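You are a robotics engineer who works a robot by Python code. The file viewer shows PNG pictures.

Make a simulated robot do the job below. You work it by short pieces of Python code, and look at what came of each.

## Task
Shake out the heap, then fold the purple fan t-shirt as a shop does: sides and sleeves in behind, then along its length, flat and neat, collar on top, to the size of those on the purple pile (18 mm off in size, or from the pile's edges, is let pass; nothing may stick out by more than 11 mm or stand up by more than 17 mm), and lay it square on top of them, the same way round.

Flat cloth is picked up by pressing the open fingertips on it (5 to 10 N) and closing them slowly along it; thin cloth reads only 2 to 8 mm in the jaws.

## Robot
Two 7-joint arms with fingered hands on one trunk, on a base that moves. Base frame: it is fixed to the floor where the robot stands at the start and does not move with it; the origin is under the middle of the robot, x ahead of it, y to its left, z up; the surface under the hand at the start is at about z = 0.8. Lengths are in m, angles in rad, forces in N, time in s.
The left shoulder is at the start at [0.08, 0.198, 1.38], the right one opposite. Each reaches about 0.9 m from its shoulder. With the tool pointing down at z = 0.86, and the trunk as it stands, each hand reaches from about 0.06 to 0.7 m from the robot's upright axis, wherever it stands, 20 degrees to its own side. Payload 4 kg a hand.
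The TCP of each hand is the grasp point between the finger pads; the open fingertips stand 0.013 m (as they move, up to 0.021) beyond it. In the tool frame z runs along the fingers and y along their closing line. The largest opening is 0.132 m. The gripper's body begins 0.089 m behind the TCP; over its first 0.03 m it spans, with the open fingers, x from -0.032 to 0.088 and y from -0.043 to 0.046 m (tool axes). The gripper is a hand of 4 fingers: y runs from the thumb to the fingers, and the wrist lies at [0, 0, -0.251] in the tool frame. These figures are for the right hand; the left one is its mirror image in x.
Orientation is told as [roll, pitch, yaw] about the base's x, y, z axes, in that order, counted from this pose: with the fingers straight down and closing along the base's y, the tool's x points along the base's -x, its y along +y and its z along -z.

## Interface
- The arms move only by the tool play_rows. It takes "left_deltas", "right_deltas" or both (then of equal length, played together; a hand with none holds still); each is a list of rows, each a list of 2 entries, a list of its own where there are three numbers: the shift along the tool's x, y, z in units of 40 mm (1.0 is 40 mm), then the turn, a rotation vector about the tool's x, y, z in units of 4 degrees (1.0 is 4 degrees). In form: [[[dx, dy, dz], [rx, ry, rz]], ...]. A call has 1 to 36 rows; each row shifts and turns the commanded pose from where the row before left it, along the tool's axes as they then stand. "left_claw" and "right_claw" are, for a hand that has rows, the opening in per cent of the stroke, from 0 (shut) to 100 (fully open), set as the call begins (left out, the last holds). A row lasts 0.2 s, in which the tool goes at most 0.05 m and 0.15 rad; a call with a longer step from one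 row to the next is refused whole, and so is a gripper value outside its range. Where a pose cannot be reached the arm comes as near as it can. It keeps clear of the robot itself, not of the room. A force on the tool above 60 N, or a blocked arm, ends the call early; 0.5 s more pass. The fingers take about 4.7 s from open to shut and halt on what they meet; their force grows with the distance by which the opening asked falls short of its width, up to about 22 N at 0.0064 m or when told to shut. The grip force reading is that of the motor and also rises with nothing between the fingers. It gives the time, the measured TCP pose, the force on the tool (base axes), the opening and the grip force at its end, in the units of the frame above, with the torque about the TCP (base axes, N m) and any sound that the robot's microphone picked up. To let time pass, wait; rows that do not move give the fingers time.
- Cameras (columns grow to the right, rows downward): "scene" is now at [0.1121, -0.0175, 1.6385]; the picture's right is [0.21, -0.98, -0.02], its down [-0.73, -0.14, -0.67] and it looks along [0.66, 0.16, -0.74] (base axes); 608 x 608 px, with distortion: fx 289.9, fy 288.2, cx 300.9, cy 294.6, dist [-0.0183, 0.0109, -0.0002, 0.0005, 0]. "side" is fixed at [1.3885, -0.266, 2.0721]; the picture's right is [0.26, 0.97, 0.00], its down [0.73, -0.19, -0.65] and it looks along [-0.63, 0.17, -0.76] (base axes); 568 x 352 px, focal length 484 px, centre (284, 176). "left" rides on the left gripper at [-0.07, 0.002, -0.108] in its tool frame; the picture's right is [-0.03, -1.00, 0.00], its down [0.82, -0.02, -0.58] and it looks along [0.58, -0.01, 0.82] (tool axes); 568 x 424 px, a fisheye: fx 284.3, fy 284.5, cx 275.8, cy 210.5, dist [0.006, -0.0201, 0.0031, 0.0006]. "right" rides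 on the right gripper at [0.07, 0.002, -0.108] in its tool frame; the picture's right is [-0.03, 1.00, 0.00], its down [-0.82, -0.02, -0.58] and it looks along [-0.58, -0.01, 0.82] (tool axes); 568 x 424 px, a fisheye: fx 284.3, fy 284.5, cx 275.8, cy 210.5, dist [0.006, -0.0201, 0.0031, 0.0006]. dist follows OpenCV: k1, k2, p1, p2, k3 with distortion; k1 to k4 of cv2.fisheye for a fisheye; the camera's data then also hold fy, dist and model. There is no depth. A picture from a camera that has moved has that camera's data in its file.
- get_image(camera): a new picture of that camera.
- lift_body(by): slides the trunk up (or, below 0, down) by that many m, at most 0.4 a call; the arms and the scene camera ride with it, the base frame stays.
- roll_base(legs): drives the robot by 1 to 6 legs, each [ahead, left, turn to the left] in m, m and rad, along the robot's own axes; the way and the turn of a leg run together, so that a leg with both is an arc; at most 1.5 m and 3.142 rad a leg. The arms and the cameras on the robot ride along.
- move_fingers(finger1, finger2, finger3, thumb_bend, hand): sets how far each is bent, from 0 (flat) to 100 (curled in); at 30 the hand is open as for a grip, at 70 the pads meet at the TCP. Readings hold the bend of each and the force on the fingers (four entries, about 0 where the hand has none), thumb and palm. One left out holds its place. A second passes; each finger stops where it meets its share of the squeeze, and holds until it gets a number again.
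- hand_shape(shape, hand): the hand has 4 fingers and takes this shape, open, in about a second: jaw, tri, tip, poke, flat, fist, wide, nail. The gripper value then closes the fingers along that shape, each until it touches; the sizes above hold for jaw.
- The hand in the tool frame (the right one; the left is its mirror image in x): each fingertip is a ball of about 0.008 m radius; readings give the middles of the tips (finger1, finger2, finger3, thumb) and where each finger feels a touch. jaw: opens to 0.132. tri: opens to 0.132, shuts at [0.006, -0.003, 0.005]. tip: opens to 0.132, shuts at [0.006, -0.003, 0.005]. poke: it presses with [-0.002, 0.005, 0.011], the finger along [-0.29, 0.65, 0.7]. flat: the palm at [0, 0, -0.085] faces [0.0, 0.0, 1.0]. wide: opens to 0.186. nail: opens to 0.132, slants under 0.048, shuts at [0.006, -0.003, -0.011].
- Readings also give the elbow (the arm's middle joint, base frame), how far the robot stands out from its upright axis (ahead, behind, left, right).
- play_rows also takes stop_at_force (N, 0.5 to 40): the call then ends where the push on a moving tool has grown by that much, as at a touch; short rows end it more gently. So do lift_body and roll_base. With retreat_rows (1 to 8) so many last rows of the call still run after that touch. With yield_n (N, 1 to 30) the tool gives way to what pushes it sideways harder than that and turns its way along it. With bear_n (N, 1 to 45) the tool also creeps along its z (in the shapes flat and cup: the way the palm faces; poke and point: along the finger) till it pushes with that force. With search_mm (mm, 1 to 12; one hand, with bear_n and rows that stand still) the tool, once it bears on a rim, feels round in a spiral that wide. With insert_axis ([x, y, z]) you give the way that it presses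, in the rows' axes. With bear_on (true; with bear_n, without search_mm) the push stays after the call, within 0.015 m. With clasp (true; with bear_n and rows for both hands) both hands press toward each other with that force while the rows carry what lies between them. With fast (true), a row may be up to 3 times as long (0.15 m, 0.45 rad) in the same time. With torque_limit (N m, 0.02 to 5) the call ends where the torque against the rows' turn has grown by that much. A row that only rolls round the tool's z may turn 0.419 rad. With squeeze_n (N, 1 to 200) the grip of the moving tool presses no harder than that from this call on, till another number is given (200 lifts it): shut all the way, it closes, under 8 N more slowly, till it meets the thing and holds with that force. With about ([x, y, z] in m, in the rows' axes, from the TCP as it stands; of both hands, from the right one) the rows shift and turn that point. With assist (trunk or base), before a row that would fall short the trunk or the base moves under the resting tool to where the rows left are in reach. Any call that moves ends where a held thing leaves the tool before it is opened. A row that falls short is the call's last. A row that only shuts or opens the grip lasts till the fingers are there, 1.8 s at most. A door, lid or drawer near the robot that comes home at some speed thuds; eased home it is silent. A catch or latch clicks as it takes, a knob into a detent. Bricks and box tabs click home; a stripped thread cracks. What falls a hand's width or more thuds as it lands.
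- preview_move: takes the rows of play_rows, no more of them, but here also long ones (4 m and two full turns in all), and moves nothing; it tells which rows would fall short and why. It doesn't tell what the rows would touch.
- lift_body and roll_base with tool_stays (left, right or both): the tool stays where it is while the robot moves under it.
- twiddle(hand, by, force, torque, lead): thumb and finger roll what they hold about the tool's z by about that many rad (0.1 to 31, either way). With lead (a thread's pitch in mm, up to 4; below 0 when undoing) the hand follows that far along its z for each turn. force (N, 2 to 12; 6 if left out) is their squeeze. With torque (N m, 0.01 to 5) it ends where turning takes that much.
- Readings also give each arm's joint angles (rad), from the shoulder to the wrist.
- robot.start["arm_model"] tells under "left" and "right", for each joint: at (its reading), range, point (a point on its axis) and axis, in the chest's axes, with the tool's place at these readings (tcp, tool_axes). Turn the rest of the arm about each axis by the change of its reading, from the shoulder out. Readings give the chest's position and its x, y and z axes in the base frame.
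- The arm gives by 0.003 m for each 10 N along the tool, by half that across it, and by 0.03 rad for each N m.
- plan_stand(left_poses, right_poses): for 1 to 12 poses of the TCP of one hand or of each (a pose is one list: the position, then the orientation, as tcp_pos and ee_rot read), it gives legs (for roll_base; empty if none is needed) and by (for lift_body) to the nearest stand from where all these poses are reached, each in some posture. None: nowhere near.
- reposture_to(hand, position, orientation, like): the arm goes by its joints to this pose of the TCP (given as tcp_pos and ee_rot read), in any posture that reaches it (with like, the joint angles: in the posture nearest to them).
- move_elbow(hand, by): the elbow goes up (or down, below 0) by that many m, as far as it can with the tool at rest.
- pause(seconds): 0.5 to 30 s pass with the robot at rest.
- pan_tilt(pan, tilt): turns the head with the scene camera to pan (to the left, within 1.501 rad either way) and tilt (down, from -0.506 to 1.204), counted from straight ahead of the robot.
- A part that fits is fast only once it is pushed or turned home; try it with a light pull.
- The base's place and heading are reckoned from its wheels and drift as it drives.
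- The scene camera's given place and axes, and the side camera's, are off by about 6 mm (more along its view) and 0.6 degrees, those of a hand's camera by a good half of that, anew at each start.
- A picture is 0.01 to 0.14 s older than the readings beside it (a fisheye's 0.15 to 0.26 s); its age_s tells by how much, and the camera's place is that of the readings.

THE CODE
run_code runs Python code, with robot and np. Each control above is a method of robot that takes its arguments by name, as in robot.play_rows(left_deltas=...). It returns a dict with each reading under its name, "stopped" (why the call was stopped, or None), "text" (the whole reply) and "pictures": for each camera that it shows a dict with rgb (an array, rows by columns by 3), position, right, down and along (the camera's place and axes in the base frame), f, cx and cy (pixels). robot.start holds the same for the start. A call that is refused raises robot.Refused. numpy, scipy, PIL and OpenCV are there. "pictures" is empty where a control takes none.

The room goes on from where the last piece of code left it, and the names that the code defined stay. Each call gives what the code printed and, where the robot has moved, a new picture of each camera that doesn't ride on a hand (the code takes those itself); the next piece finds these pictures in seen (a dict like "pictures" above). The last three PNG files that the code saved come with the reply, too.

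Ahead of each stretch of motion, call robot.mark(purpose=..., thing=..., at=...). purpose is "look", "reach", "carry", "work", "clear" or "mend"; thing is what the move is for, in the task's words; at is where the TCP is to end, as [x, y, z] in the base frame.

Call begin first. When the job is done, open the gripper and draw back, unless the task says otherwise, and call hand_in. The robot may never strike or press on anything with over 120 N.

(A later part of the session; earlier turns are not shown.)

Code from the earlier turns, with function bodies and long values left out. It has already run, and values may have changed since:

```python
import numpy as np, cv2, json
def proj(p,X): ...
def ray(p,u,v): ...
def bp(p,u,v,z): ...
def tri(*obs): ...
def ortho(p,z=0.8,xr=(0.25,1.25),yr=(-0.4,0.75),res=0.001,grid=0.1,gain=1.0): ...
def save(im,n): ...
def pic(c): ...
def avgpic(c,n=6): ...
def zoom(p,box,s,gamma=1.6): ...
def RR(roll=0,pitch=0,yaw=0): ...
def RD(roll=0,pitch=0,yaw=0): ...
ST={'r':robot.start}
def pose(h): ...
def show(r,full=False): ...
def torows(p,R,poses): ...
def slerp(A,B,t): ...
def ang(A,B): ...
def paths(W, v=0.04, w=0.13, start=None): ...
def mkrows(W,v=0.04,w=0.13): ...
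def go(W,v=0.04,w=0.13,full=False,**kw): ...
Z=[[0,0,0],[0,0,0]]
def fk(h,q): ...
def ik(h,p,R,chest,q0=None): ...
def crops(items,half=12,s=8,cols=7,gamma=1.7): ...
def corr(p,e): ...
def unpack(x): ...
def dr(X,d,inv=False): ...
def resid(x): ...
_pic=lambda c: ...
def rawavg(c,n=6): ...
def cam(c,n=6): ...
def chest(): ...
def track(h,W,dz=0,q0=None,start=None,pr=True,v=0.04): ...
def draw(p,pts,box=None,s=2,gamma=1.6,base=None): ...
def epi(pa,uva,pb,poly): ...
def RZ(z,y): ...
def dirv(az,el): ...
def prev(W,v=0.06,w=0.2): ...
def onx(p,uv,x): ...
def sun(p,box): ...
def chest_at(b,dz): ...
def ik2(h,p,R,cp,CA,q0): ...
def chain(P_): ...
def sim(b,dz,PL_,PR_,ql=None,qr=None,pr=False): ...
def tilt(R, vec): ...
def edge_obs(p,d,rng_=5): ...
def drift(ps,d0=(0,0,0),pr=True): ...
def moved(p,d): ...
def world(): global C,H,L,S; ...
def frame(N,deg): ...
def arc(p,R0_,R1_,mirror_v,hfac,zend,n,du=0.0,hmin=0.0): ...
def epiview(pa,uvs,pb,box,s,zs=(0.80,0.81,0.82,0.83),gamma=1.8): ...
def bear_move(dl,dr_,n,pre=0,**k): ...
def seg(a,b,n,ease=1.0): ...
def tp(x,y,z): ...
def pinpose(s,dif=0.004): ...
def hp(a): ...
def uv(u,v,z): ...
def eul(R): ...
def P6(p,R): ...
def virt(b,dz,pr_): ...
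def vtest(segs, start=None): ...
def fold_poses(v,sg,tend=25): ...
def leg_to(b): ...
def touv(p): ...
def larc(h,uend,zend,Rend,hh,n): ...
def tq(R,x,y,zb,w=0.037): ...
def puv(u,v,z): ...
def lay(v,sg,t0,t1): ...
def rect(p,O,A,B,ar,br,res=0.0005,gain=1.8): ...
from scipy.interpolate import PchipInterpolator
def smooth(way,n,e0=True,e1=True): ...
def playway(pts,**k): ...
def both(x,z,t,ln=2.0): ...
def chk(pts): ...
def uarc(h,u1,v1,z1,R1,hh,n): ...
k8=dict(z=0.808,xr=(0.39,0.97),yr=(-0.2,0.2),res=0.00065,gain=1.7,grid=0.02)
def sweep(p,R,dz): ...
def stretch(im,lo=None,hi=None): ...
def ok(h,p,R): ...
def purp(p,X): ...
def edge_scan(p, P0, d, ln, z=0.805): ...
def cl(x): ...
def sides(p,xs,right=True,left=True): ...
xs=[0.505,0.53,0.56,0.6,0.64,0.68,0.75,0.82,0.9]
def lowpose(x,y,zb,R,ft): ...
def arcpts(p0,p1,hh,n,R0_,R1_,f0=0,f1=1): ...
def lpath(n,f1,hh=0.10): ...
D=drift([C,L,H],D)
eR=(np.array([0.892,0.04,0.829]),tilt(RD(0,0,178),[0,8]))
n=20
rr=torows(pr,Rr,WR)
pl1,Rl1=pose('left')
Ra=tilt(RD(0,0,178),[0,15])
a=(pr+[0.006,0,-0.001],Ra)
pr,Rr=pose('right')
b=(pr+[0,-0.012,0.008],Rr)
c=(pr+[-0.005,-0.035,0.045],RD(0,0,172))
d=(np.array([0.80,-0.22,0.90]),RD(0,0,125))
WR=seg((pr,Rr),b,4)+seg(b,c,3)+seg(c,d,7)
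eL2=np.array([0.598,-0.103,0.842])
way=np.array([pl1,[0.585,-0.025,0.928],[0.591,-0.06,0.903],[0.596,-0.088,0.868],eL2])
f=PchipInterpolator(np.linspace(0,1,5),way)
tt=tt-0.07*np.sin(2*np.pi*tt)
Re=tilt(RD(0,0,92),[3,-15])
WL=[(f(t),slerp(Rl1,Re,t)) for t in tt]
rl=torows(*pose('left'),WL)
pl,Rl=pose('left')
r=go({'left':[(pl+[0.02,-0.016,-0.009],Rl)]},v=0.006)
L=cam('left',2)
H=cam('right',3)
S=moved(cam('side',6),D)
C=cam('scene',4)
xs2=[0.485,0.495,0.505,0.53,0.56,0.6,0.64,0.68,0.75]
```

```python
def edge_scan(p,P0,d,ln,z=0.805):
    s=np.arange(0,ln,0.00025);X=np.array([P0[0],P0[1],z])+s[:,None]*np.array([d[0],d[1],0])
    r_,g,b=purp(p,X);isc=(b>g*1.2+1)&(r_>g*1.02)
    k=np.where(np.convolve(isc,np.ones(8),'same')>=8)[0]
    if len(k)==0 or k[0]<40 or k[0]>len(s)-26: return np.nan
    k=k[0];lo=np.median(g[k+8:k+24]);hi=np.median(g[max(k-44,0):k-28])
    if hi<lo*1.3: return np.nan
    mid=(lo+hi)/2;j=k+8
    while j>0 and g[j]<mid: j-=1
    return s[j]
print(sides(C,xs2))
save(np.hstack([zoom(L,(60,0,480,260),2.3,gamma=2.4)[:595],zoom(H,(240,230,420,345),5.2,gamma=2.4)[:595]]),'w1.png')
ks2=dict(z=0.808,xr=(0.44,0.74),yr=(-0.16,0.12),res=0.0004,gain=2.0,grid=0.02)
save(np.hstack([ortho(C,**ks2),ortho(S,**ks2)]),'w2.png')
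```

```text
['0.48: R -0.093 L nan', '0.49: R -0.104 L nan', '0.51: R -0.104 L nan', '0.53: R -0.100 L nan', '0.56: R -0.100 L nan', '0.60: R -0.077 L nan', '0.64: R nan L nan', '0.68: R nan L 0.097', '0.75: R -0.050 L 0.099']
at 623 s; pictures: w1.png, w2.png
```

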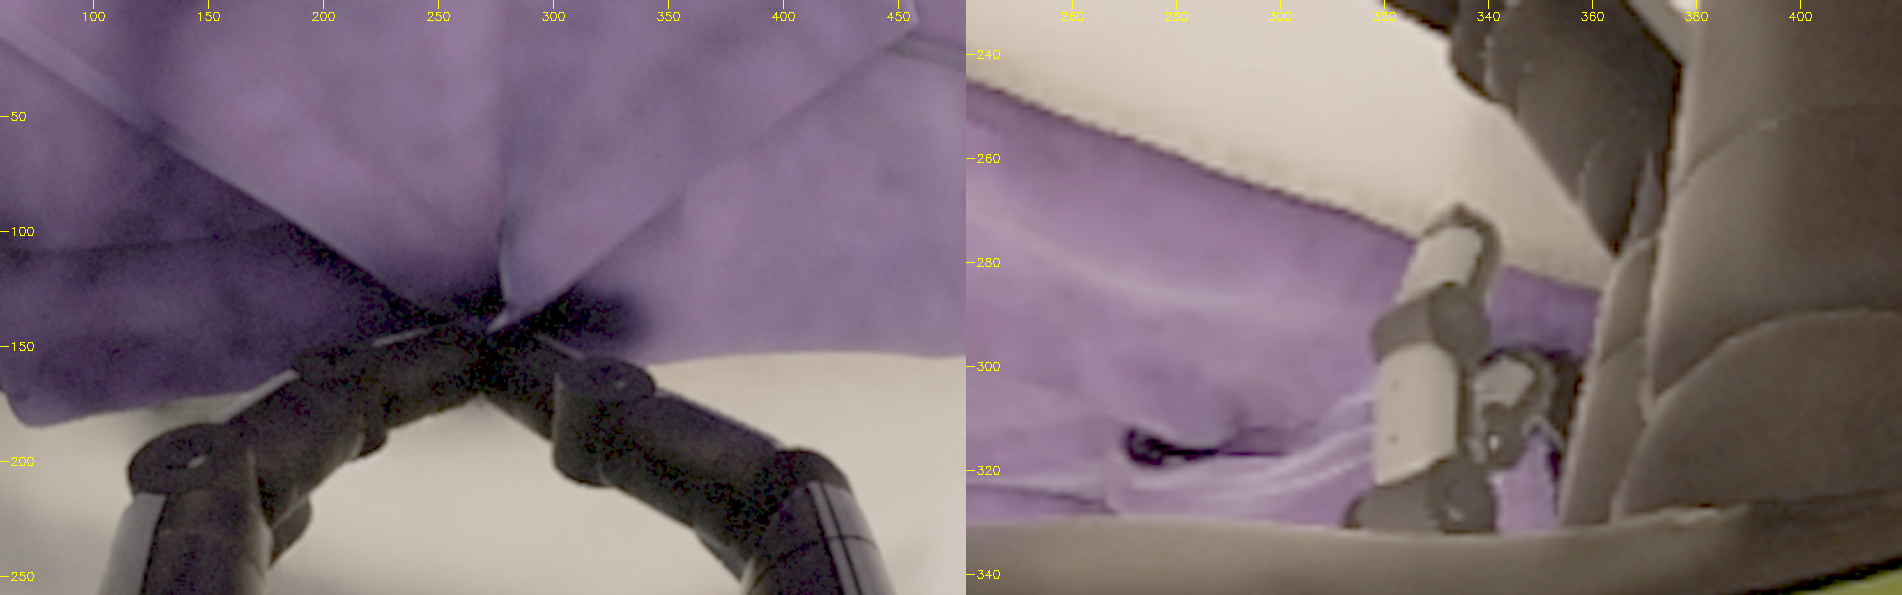

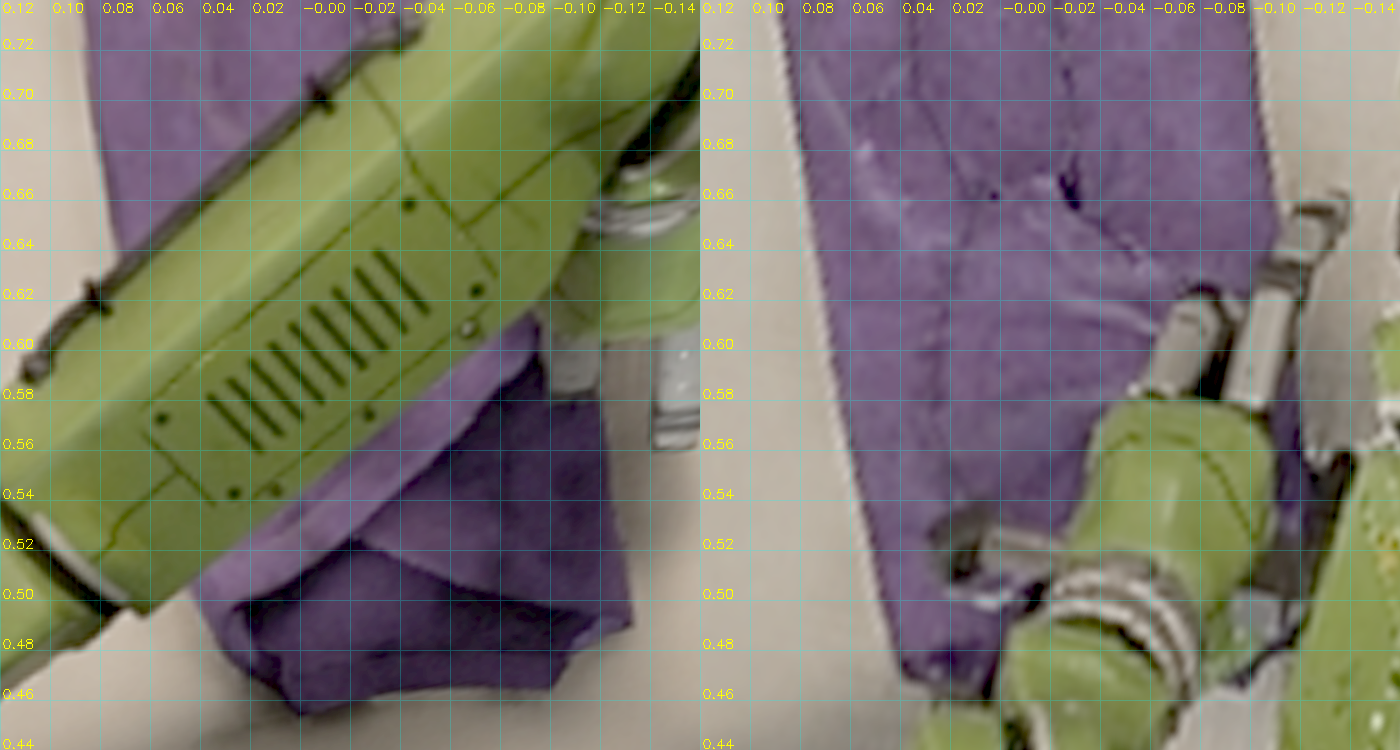

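```python
robot.mark(purpose='clear',thing='purple fan t-shirt: let the left sleeve go',at=[0.74,0.15,0.93])
r=show(robot.move_fingers(finger1=60,thumb_bend=60,finger2=60,finger3=60,hand='left'))
pl,Rl=pose('left');pr,Rr=pose('right')
W={'left':[(pl+[0,0,0.04],Rl),(np.array([0.68,0.0,0.91]),tilt(RD(0,0,95),[4,-6])),(np.array([0.76,0.15,0.92]),tilt(RD(0,0,95),[6,0]))],
   'right':[(pr,Rr),(np.array([0.805,-0.2,0.90]),RD(0,0,115)),(np.array([0.81,-0.17,0.90]),tilt(RD(0,0,96),[4,0]))]}
r=prev(W)
if 'every row' in r['text']: r=go(W,v=0.03,left_claw=26,right_claw=26)
world();S=moved(cam('side',8),D);C=cam('scene',8)
xs2=[0.485,0.495,0.505,0.53,0.56,0.6,0.64,0.68,0.75,0.82,0.88,0.91]
print(sides(S,xs2));print(sides(C,xs2))
save(np.hstack([zoom(L,(0,0,568,424),1.7,gamma=2.2),zoom(H,(0,0,568,424),1.7,gamma=2.2)]),'w3.png')
k8b=dict(z=0.808,xr=(0.43,0.97),yr=(-0.16,0.13),res=0.0005,gain=1.9,grid=0.02)
save(np.hstack([ortho(C,**k8b),ortho(S,**k8b)]),'w4.png')
```

```text
t 624.1 stopped None
  left [0.6179, -0.1184, 0.8333] [-2.4, 15.2, 91.7] F [-1.5, -3.1, 0.5] w 0.0335 g 0.1 ff [0.1, 0.1, 0.0, 0.1, 0.1, 0.0] q [-0.922, 0.154, 0.408, 1.435, 2.525, 2.154, 0.244]
  right [0.801, -0.2213, 0.9007] [0.1, 0.1, 125.3] F [-6.5, -6.3, 0.3] w 0.0286 g 0.1 ff [0.1, 0.0, 0.1, 0.0, 0.0, 0.0] q [0.257, 0.094, 1.028, 0.871, 2.03, 2.627, -1.965]
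7 rows: ['every row is in reach']
t 627.6 stopped None
  left [0.7599, 0.15, 0.9211] [-6.2, 0.5, 95.0] F [-0.6, -3.3, -1.6] w 0.0326 g 0.1 ff [0.0, 0.0, 0.0, 0.0, 0.1, 0.0] q [-0.354, -0.103, 1.052, 1.176, 1.965, 2.709, -0.726]
  right [0.81, -0.1706, 0.9] [-4.0, 0.3, 96.0] F [-4.9, -4.3, -0.4] w 0.0337 g 0.1 ff [0.1, 0.1, 0.0, 0.0, 0.0, 0.0] q [0.157, 0.08, 0.887, 1.105, 2.018, 2.66, -1.381]
['0.48: R -0.046 L nan', '0.49: R -0.049 L 0.080', '0.51: R -0.051 L 0.082', '0.53: R -0.057 L 0.085', '0.56: R -0.059 L 0.088', '0.60: R -0.072 L 0.092', '0.64: R -0.088 L 0.094', '0.68: R nan L 0.098', '0.75: R -0.090 L 0.100', '0.82: R -0.089 L 0.095', '0.88: R -0.087 L 0.089', '0.91: R -0.085 L 0.086']
['0.48: R -0.091 L nan', '0.49: R -0.104 L nan', '0.51: R -0.104 L nan', '0.53: R -0.101 L 0.084', '0.56: R nan L 0.088', '0.60: R nan L 0.090', '0.64: R -0.096 L 0.094', '0.68: R -0.093 L 0.098', '0.75: R -0.090 L 0.099', '0.82: R -0.089 L 0.094', '0.88: R -0.085 L 0.089', '0.91: R -0.084 L 0.085']
at 628 s; pictures: scene, side, w3.png, w4.png
```

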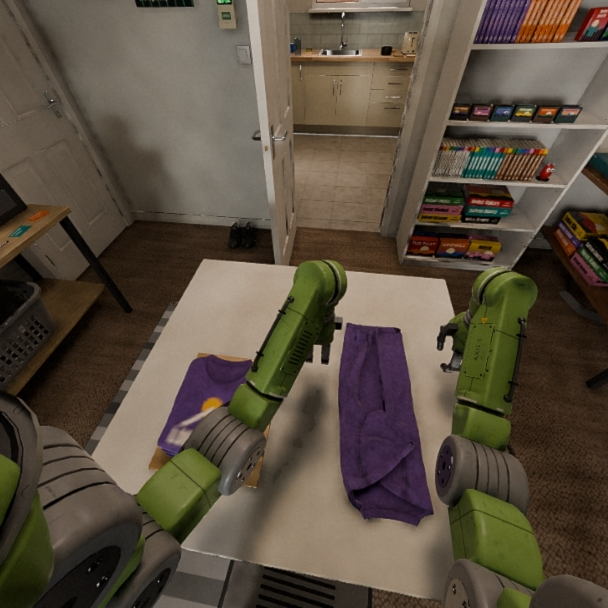

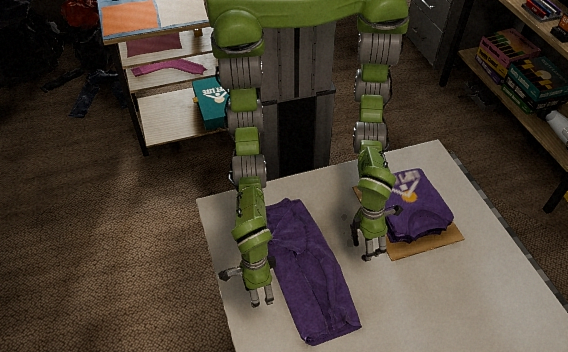

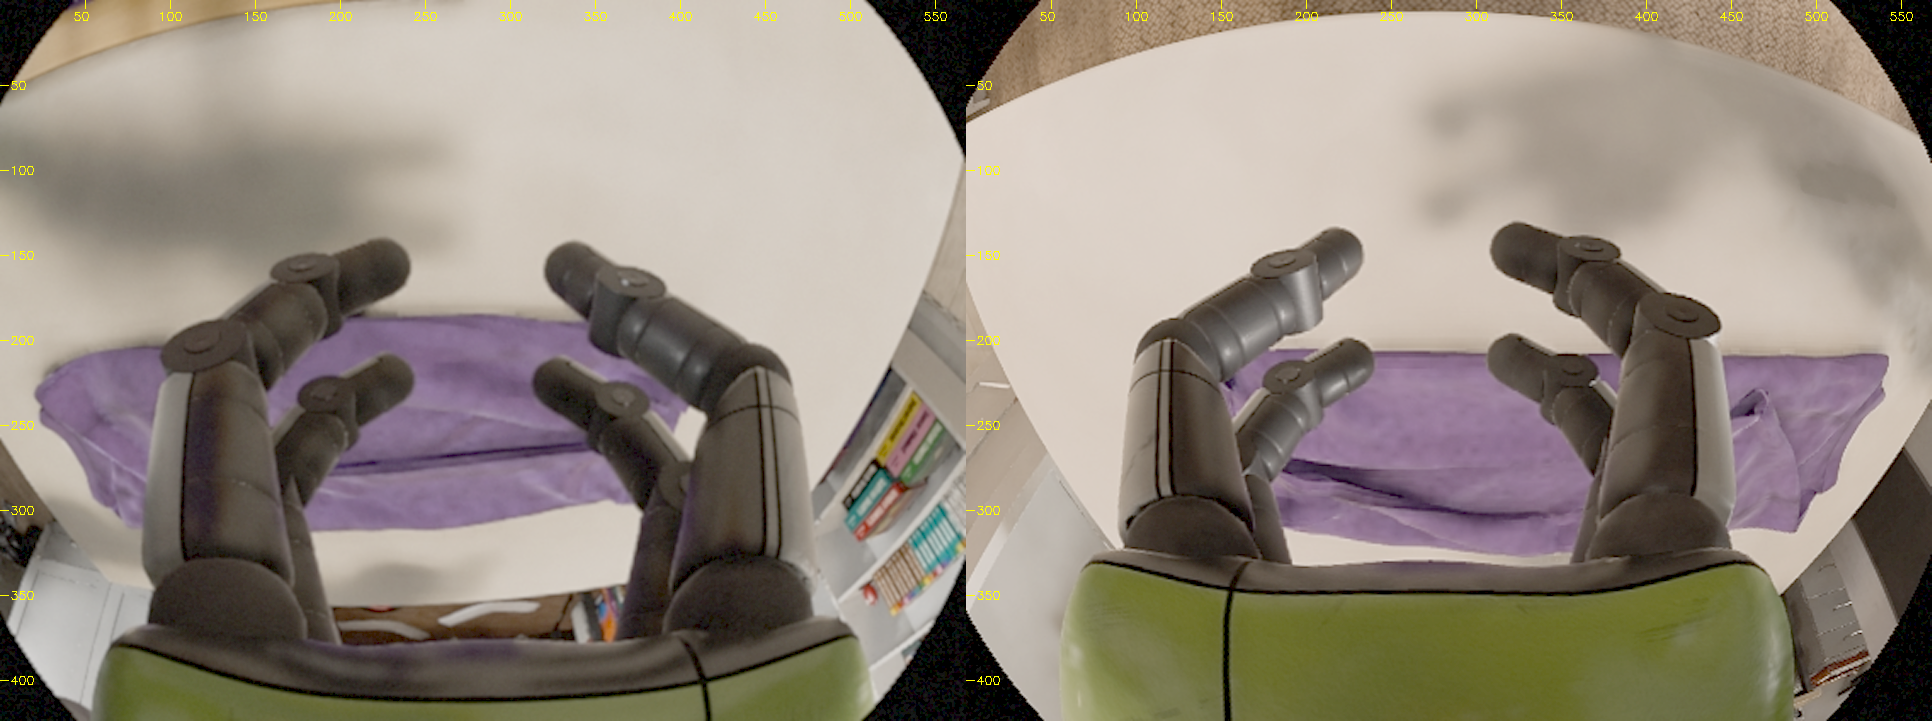

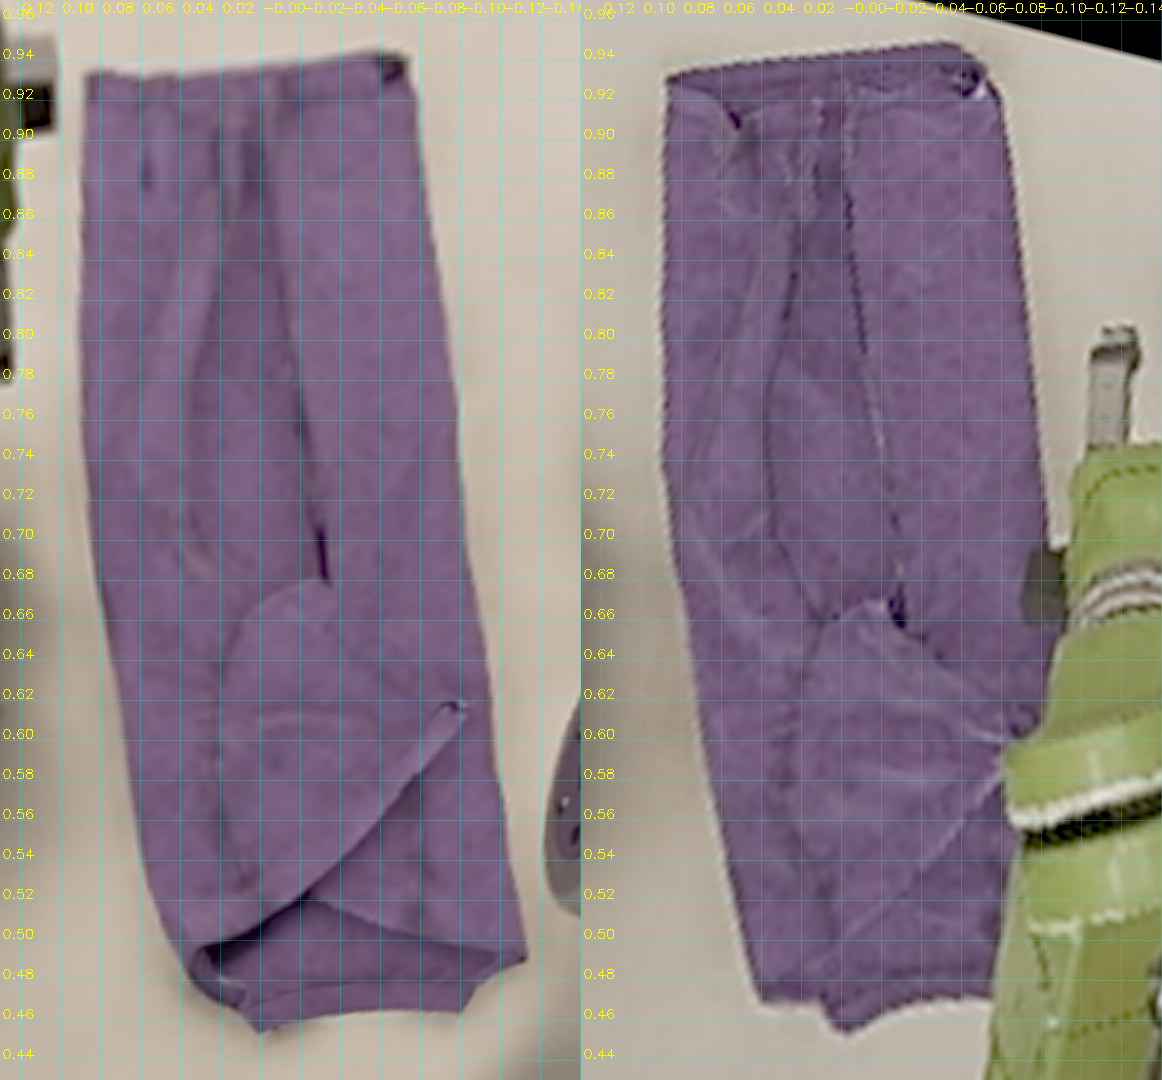

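```python
N,U,V=frame((0.458,-0.05),6.8)
pl,Rl=pose('left');pr,Rr=pose('right')
print(touv([0.9235,0.063,0]),touv([0.9315,-0.05,0]))
R96=RD(0,0,96.5)
hL=np.array([0.9235,0.0635,0.817]);hR=np.array([0.9345,-0.0505,0.817])
for base,dz in[((0.266,0.072,0),0),((0.27,0.072,0),0),((0.266,0.072,0),-0.03),((0.266,0.072,0.0),-0.06)]:
    PL_=[(hL+[-0.02,0.02,0.06],R96),(hL+[0.004,0,0.02],R96),(hL+[0.004,0,0],R96)];PR_=[(hR+[-0.02,-0.02,0.06],R96),(hR+[0.004,0,0.02],R96),(hR+[0.004,0,0],R96)]
    print(base,dz,vtest([(base,dz,PL_,PR_)]))
def two(u,z,t,hv=0.057,v0=0.0,yaw=96.5,ln=0):
    return (uv(u,v0+hv,z),tilt(RD(0,0,yaw),U[:2]*t-V[:2]*ln)),(uv(u,v0-hv,z),tilt(RD(0,0,yaw),U[:2]*t+V[:2]*ln))
for base,dz in[((0.266,0.072,0),0),((0.20,0.05,0),0),((0.20,0.05,0),0.08),((0.18,0.03,0),0.155),((0.21,0.03,0),0.155)]:
    W_=[two(0.27,0.95,9),two(0.18,0.94,12),two(0.1,0.895,15),two(0.04,0.83,18),two(0.03,0.82,8,hv=0.088)]
    print(base,dz,vtest([(base,dz,[a for a,b in W_],[b for a,b in W_])]))
```

```text
(0.4756050924422275, 0.05708805516936249) (0.4701691680884452, -0.05606427899312819)
(0.266, 0.072, 0) 0 ['left hand would fall short: row 3 (row 3: the arm is stretched; short by 0.007 m and 0.0 rad; the last pose is in reach with the trunk moved by -0.05 m; with assist the robot looks for a place from which the ro']
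(0.27, 0.072, 0) 0 ['every row is in reach']
(0.266, 0.072, 0) -0.03 ['every row is in reach']
(0.266, 0.072, 0.0) -0.06 ['every row is in reach']
(0.266, 0.072, 0) 0 ['every row is in reach']
(0.2, 0.05, 0) 0 ['every row is in reach']
(0.2, 0.05, 0) 0.08 ['every row is in reach']
(0.18, 0.03, 0) 0.155 ['every row is in reach']
(0.21, 0.03, 0) 0.155 ['every row is in reach']
at 628 s; pictures: scene, side
```

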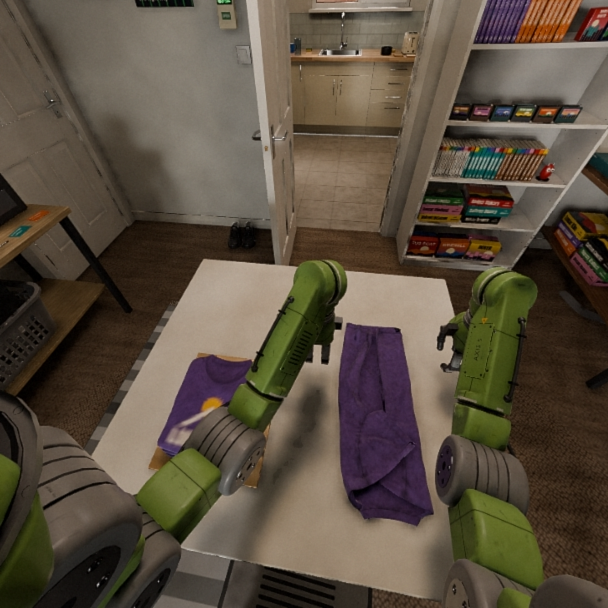

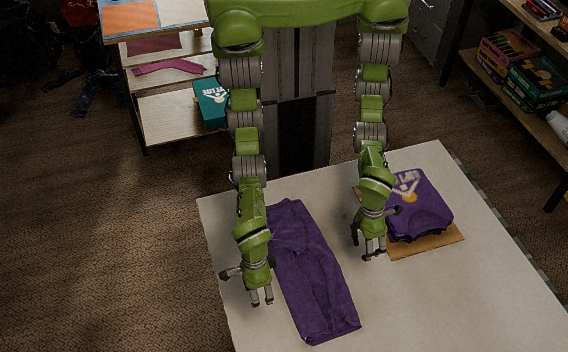

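```python
robot.mark(purpose='reach',thing='purple fan t-shirt: hem corners, for the length fold',at=[0.928,0.007,0.818])
r=show(robot.roll_base(legs=[leg_to((0.268,0.074,0.001))]))
r=show(robot.lift_body(by=-0.02))
print(r['robot x, y, heading'],r['chest position'],r['trunk travel left (down, up)'])
W={'left':[(hL+[-0.004,0,0.035],R96)],'right':[(hR+[-0.004,0,0.035],R96)]}
r=prev(W)
if 'every row' in r['text']: r=go(W,v=0.03)
world();D=drift([C,L,H],D);S=moved(cam('side',5),D);L=cam('left',4);H=cam('right',4)
ims=[]
for h,P in(('left',L),('right',H)):
    p,R=pose(h);tips=[p+R@np.array(t) for t in ST['r'][h+'_fingertips']];print(np.round(tips,4))
    ims.append(draw(P,[np.array([t[0],t[1],0.806]) for t in tips],box=(120,50,440,330),s=3,gamma=2.3))
save(np.hstack(ims),'x1.png')
kk=dict(z=0.806,xr=(0.84,0.98),yr=(-0.1,0.11),res=0.00022,gain=2.0,grid=0.01)
save(np.hstack([ortho(L,**kk),ortho(H,**kk)]),'x2.png')
```

```text
t 629.2 stopped None
  left [0.7698, 0.0991, 0.9208] [-6.1, 0.3, 95.1] F [-0.1, -2.7, 0.0] w 0.0326 g 0.0 ff [0.0, 0.1, 0.1, 0.0, 0.0, 0.0] q [-0.354, -0.105, 1.056, 1.175, 1.962, 2.71, -0.728]
  right [0.8205, -0.2208, 0.8993] [-4.0, 0.2, 96.1] F [-3.6, -5.3, -1.2] w 0.0337 g 0.1 ff [0.0, 0.0, 0.0, 0.1, 0.0, 0.0] q [0.155, 0.079, 0.888, 1.107, 2.016, 2.662, -1.381]
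t 630.2 stopped None
  left [0.768, 0.1005, 0.9021] [-6.1, 0.3, 95.1] F [0.0, -3.4, 1.3] w 0.0326 g 0.0 ff [0.0, 0.1, 0.0, 0.0, 0.0, 0.0] q [-0.36, -0.106, 1.052, 1.178, 1.958, 2.712, -0.724]
  right [0.8195, -0.219, 0.881] [-4.0, 0.3, 96.2] F [-4.2, -5.4, -0.7] w 0.0337 g 0.1 ff [0.0, 0.0, 0.0, 0.0, 0.0, 0.0] q [0.157, 0.08, 0.876, 1.119, 2.014, 2.665, -1.386]
[0.2686, 0.0704, 0.001] [0.2705, 0.045, 1.2576] [-0.663, 0.177]
4 rows: ['every row is in reach']
t 632.5 stopped None
  left [0.9207, 0.0639, 0.8511] [0.0, -0.2, 96.6] F [-1.7, -3.1, -0.8] w 0.0326 g 0.1 ff [0.0, 0.0, 0.1, 0.1, 0.0, 0.0] q [-0.316, 0.831, 0.29, 0.592, 2.438, 2.103, -0.29]
  right [0.9318, -0.0519, 0.8507] [-0.2, 0.2, 96.6] F [-3.4, -7.1, -0.6] w 0.0337 g 0.1 ff [0.0, 0.0, 0.1, 0.0, 0.1, 0.0] q [-0.164, 0.768, 0.279, 0.735, 2.323, 2.224, -0.745]
n 128 d [0.004  0.0005 0.0072] pile shift [0.0014 0.0048 0.    ] shirt shift [0.004  0.0048 0.    ] med 0.21
[[0.8938 0.0791 0.8462]
 [0.8976 0.0433 0.8451]
 [0.9482 0.0479 0.8461]
 [0.9438 0.0854 0.8458]]
[[ 0.9084 -0.0728  0.8456]
 [ 0.9041 -0.0372  0.8456]
 [ 0.9544 -0.0314  0.8456]
 [ 0.9592 -0.0671  0.8455]]
at 633 s; pictures: scene, side, x1.png, x2.png
```

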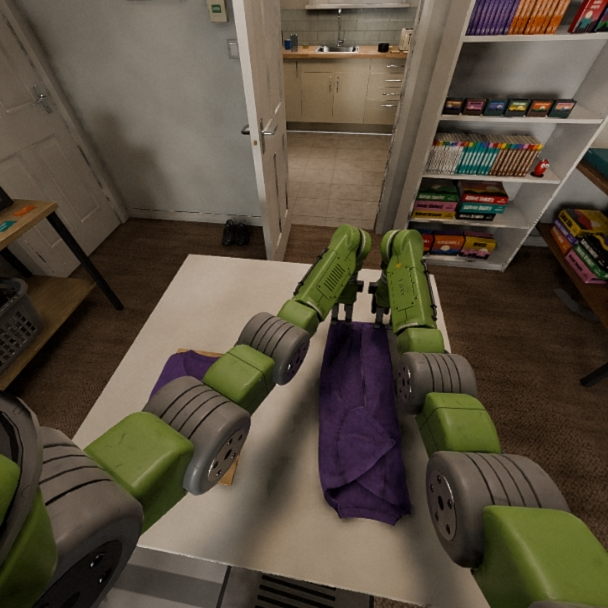

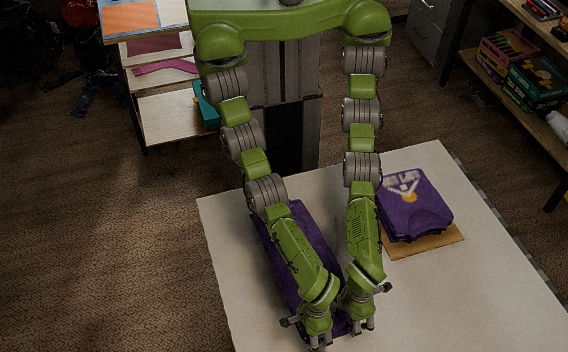

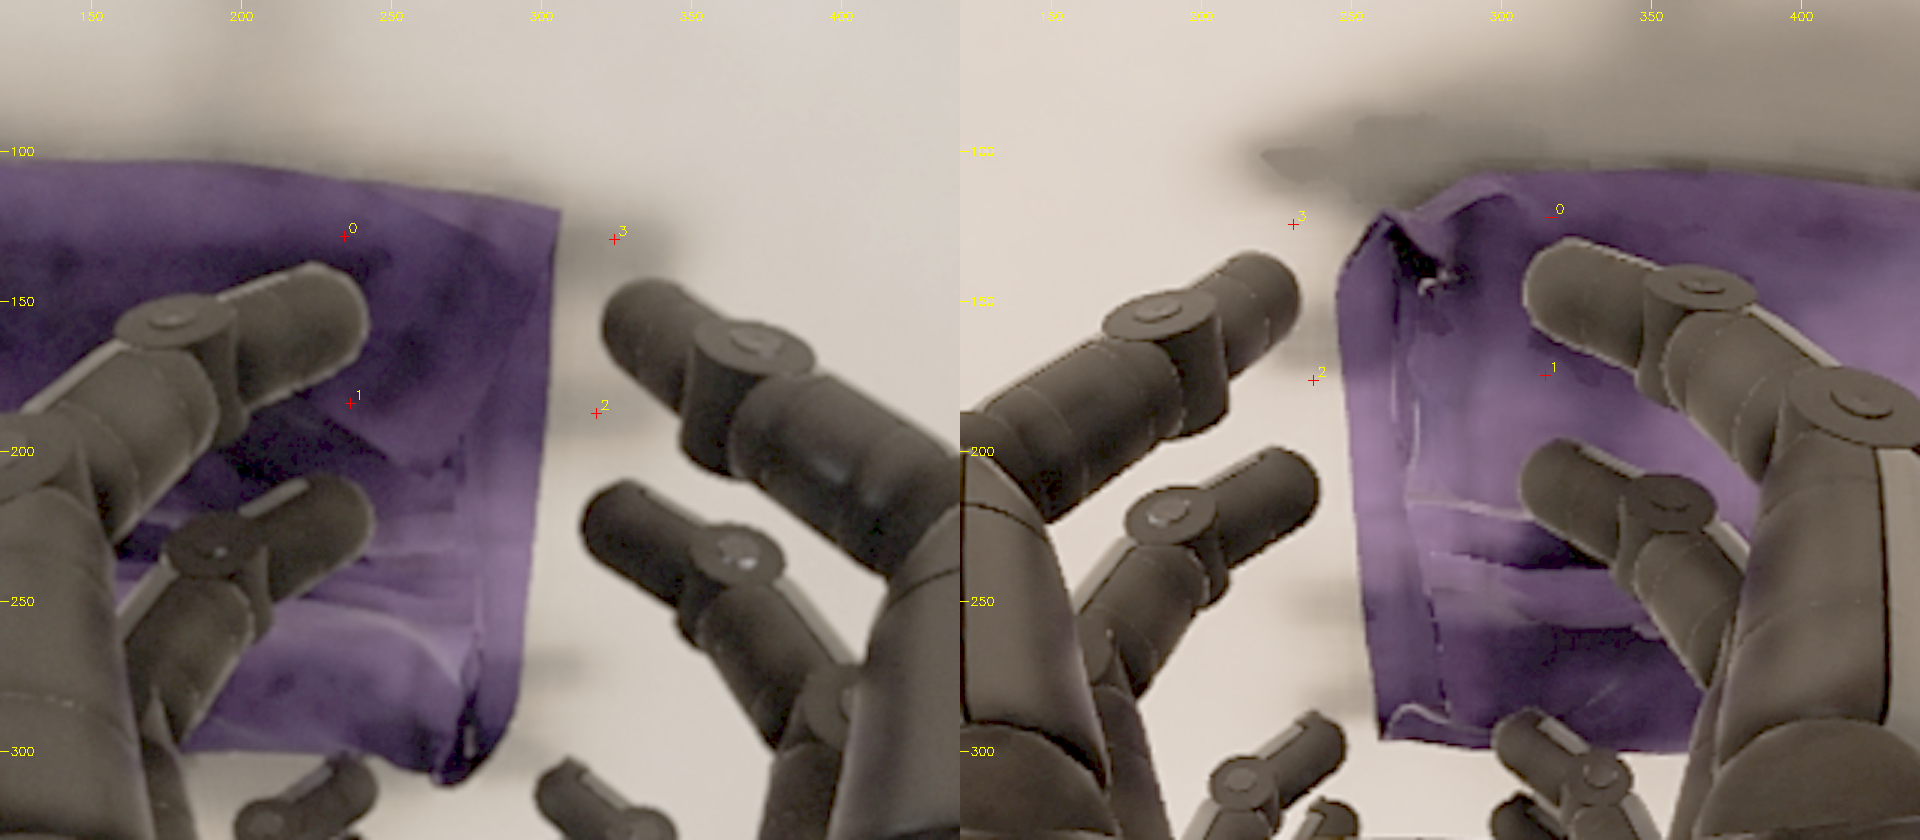

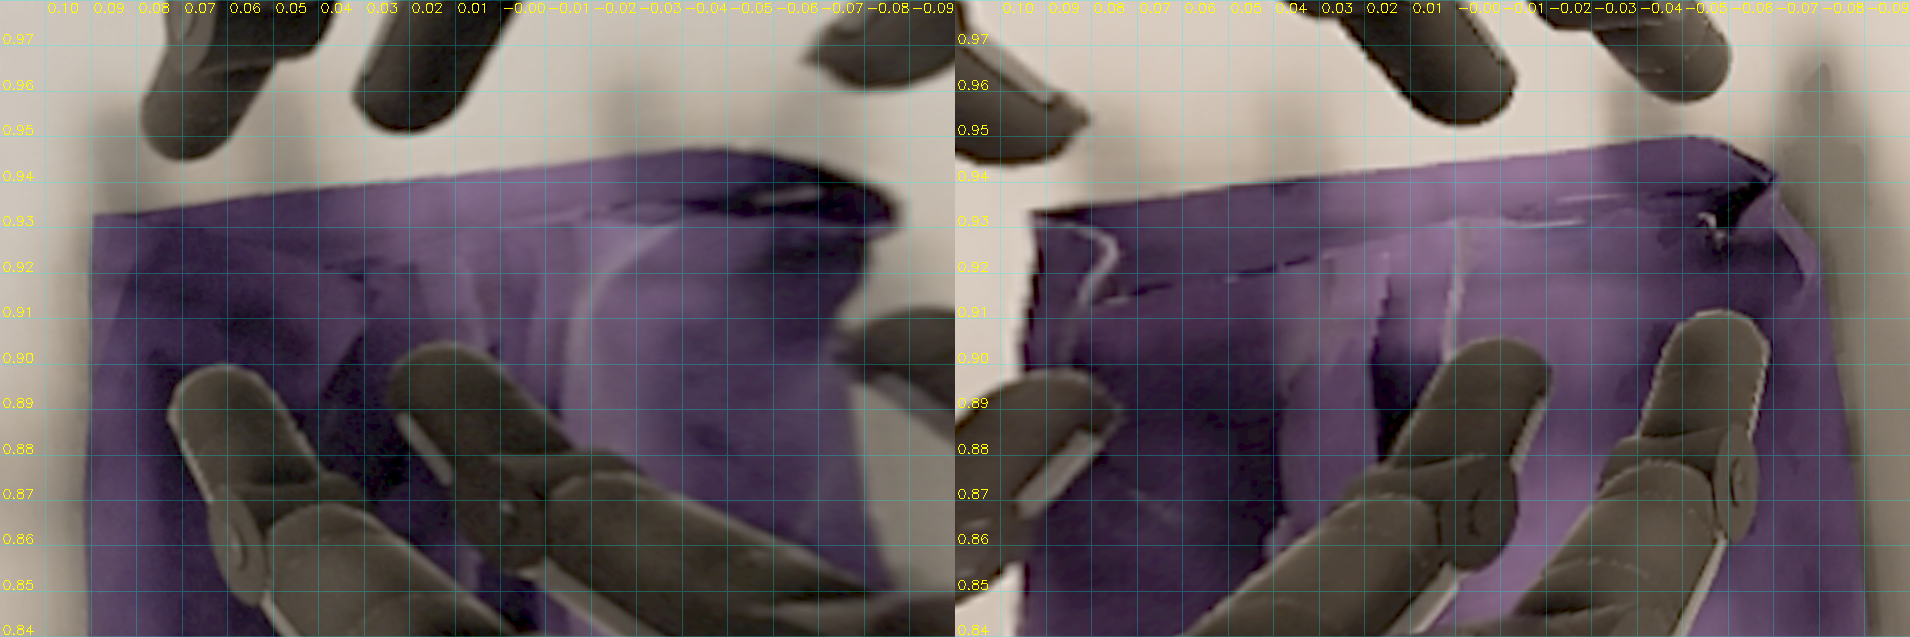

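```python
RL_=tilt(R96,-V[:2]*1.5);RR_=tilt(R96,V[:2]*1.5)
okk=None
for sep in(0.100,0.104,0.108,0.113):
    c=0.008
    W={'left':[(np.array([0.9235,c+sep/2,0.822]),RL_)],'right':[(np.array([0.9335,c-sep/2,0.822]),RR_)]}
    r=prev(W,v=0.008)
    if 'every row' in r['text']: okk=sep;break
print(okk)
if okk:
    r=go(W,v=0.008,left_claw=24,right_claw=24)
    r=show(robot.play_rows(left_deltas=[Z]*5,right_deltas=[Z]*5,bear_n=5))
    r=show(robot.play_rows(left_deltas=[Z]*3,right_deltas=[Z]*3,bear_n=5,left_claw=0,right_claw=0))
    L=cam('left',2);L=cam('left',3);H=cam('right',3);C=cam('scene',3)
    save(np.hstack([zoom(L,(120,50,440,370),3,gamma=2.4),zoom(H,(120,50,440,370),3,gamma=2.4)]),'x3.png')
    save(ortho(C,**k8b),'x4.png')
```

```text
4 rows: ['every row is in reach']
0.1
t 634.3 stopped None
  left [0.9232, 0.0567, 0.8223] [0.0, 1.6, 96.7] F [-0.6, -1.6, 0.0] w 0.0306 g 0.1 ff [0.1, 0.1, 0.0, 0.1, 0.1, 0.1] q [-0.314, 0.881, 0.178, 0.571, 2.545, 1.963, -0.213]
  right [0.9329, -0.0418, 0.8221] [0.2, -1.7, 96.3] F [-3.7, -6.0, 0.2] w 0.0313 g 0.0 ff [0.1, 0.0, 0.0, 0.1, 0.1, 0.0] q [-0.164, 0.819, 0.18, 0.696, 2.435, 2.094, -0.653]
t 635.8 stopped None
  left [0.923, 0.0563, 0.8186] [0.1, 1.6, 96.6] F [-1.1, -2.6, 3.6] w 0.031 g 0.1 ff [0.1, 0.1, 0.1, 0.0, 0.0, 0.0] q [-0.314, 0.897, 0.157, 0.559, 2.557, 1.939, -0.202]
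  right [0.933, -0.0419, 0.8178] [0.2, -1.6, 96.3] F [-4.7, -5.4, 3.3] w 0.0319 g 0.0 ff [0.1, 0.0, 0.0, 0.1, 0.1, 0.1] q [-0.164, 0.831, 0.161, 0.684, 2.45, 2.068, -0.641]
t 638.5 stopped None
  left [0.9227, 0.0559, 0.8185] [-0.1, 1.7, 96.6] F [0.1, -3.8, 4.1] w 0.0 g 22.3 ff [0.1, 0.0, 0.1, 0.0, 0.1, 0.0] q [-0.316, 0.89, 0.162, 0.548, 2.566, 1.922, -0.194]
  right [0.933, -0.0413, 0.8186] [0.1, -1.7, 96.3] F [-5.8, -6.0, 4.8] w 0.0 g 21.3 ff [0.1, 0.0, 0.0, 0.0, 0.1, 0.0] q [-0.164, 0.831, 0.155, 0.682, 2.457, 2.056, -0.632]
at 641 s; pictures: scene, side, x3.png, x4.png
```

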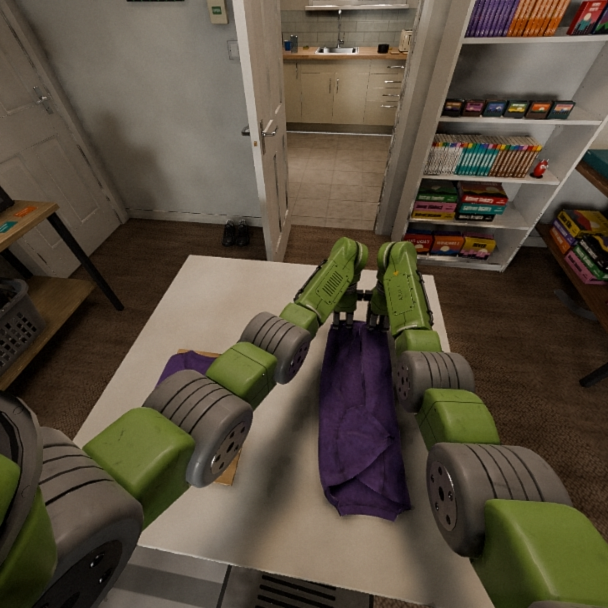

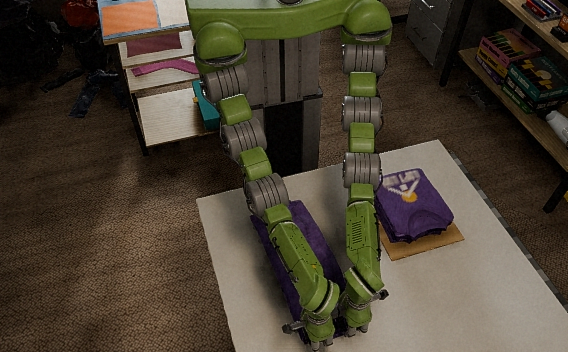

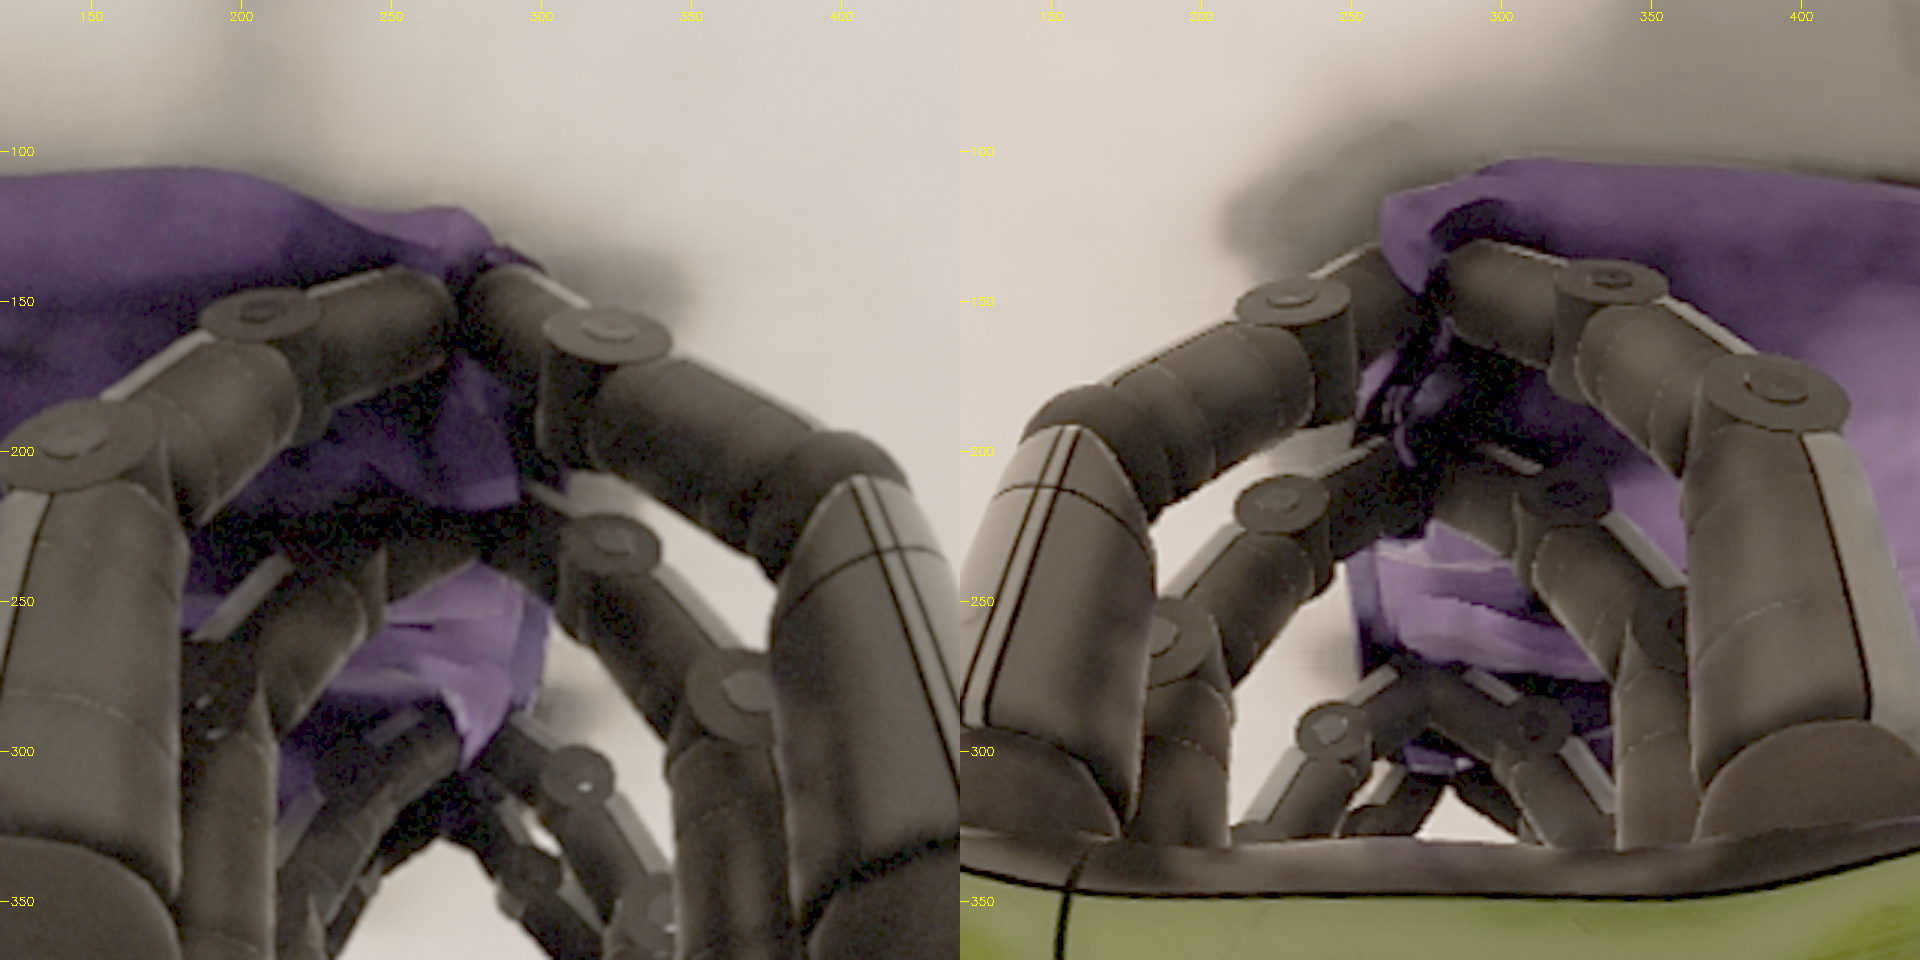

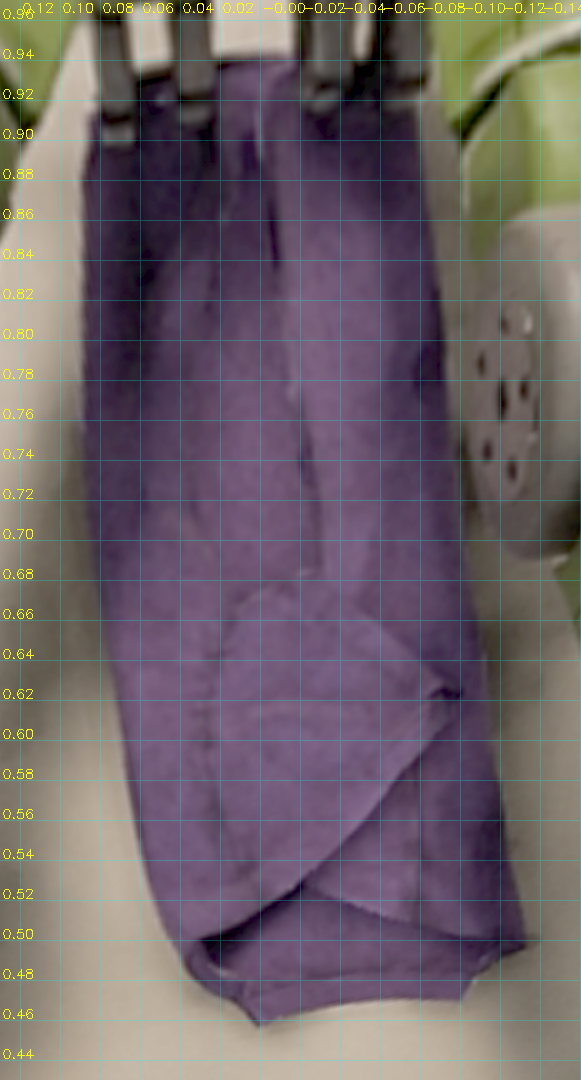

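```python
import inspect
print(k8,k8b,ks2)
print(pose('left'),pose('right'))
```

```text
{'z': 0.808, 'xr': (0.39, 0.97), 'yr': (-0.2, 0.2), 'res': 0.00065, 'gain': 1.7, 'grid': 0.05} {'z': 0.808, 'xr': (0.43, 0.97), 'yr': (-0.16, 0.13), 'res': 0.0005, 'gain': 1.9, 'grid': 0.02} {'z': 0.808, 'xr': (0.44, 0.74), 'yr': (-0.16, 0.12), 'res': 0.0004, 'gain': 2.0, 'grid': 0.02}
(array([0.9227, 0.0559, 0.8185]), array([[ 0.1149, -0.9934,  0.0054],
       [-0.9929, -0.115 , -0.0296],
       [ 0.03  , -0.002 , -0.9995]])) (array([ 0.933 , -0.0413,  0.8186]), array([[ 0.1099, -0.9939, -0.0053],
       [-0.9935, -0.11  ,  0.0296],
       [-0.03  ,  0.002 , -0.9995]]))
at 641 s; pictures: none, as the robot has not moved
```

```python
pl,Rl=pose('left');pr,Rr=pose('right')
print(touv(pl),touv(pr))
robot.mark(purpose='work',thing='purple fan t-shirt: fold hem up toward the collar',at=[0.52,-0.043,0.83])
W={'left':[(pl+np.array([0,0,0.012])-U*0.001,Rl),(pl+np.array([0,0,0.045])-U*0.01,Rl)],
   'right':[(pr+np.array([0,0,0.012])-U*0.001,Rr),(pr+np.array([0,0,0.045])-U*0.01,Rr)]}
r=prev(W)
r=go(W,v=0.012)
C=cam('scene');S=cam('side');L=cam('left');H=cam('right')
save(np.hstack([zoom(L,(0,0,568,424),1.6,1.8),zoom(H,(0,0,568,424),1.6,1.8)]),'m1.png')
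q=proj(S,np.array([0.85,0.0,0.83])).astype(int);print(q)
save(zoom(S,(q[0]-110,q[1]-120,q[0]+110,q[1]+90),4,1.8),'m2.png')
```

```text
(0.47397005186076613, 0.05013272323645127) (0.4726887308748716, -0.04760308502506108)
2 rows: ['every row is in reach']
t 642.2 stopped None
  left [0.9127, 0.0549, 0.8607] [-0.1, 1.7, 96.7] F [-0.5, -2.1, -1.2] w 0.0 g 21.9 ff [0.0, 0.1, 0.0, 0.0, 0.1, 0.0] q [-0.321, 0.768, 0.354, 0.628, 2.445, 2.145, -0.302]
  right [0.9228, -0.0425, 0.8612] [0.1, -1.7, 96.3] F [-4.8, -6.5, 0.8] w 0.0 g 21.7 ff [0.1, 0.1, 0.0, 0.0, 0.0, 0.0] q [-0.168, 0.73, 0.323, 0.763, 2.318, 2.286, -0.768]
[324 304]
at 643 s; pictures: scene, side, m1.png, m2.png
```

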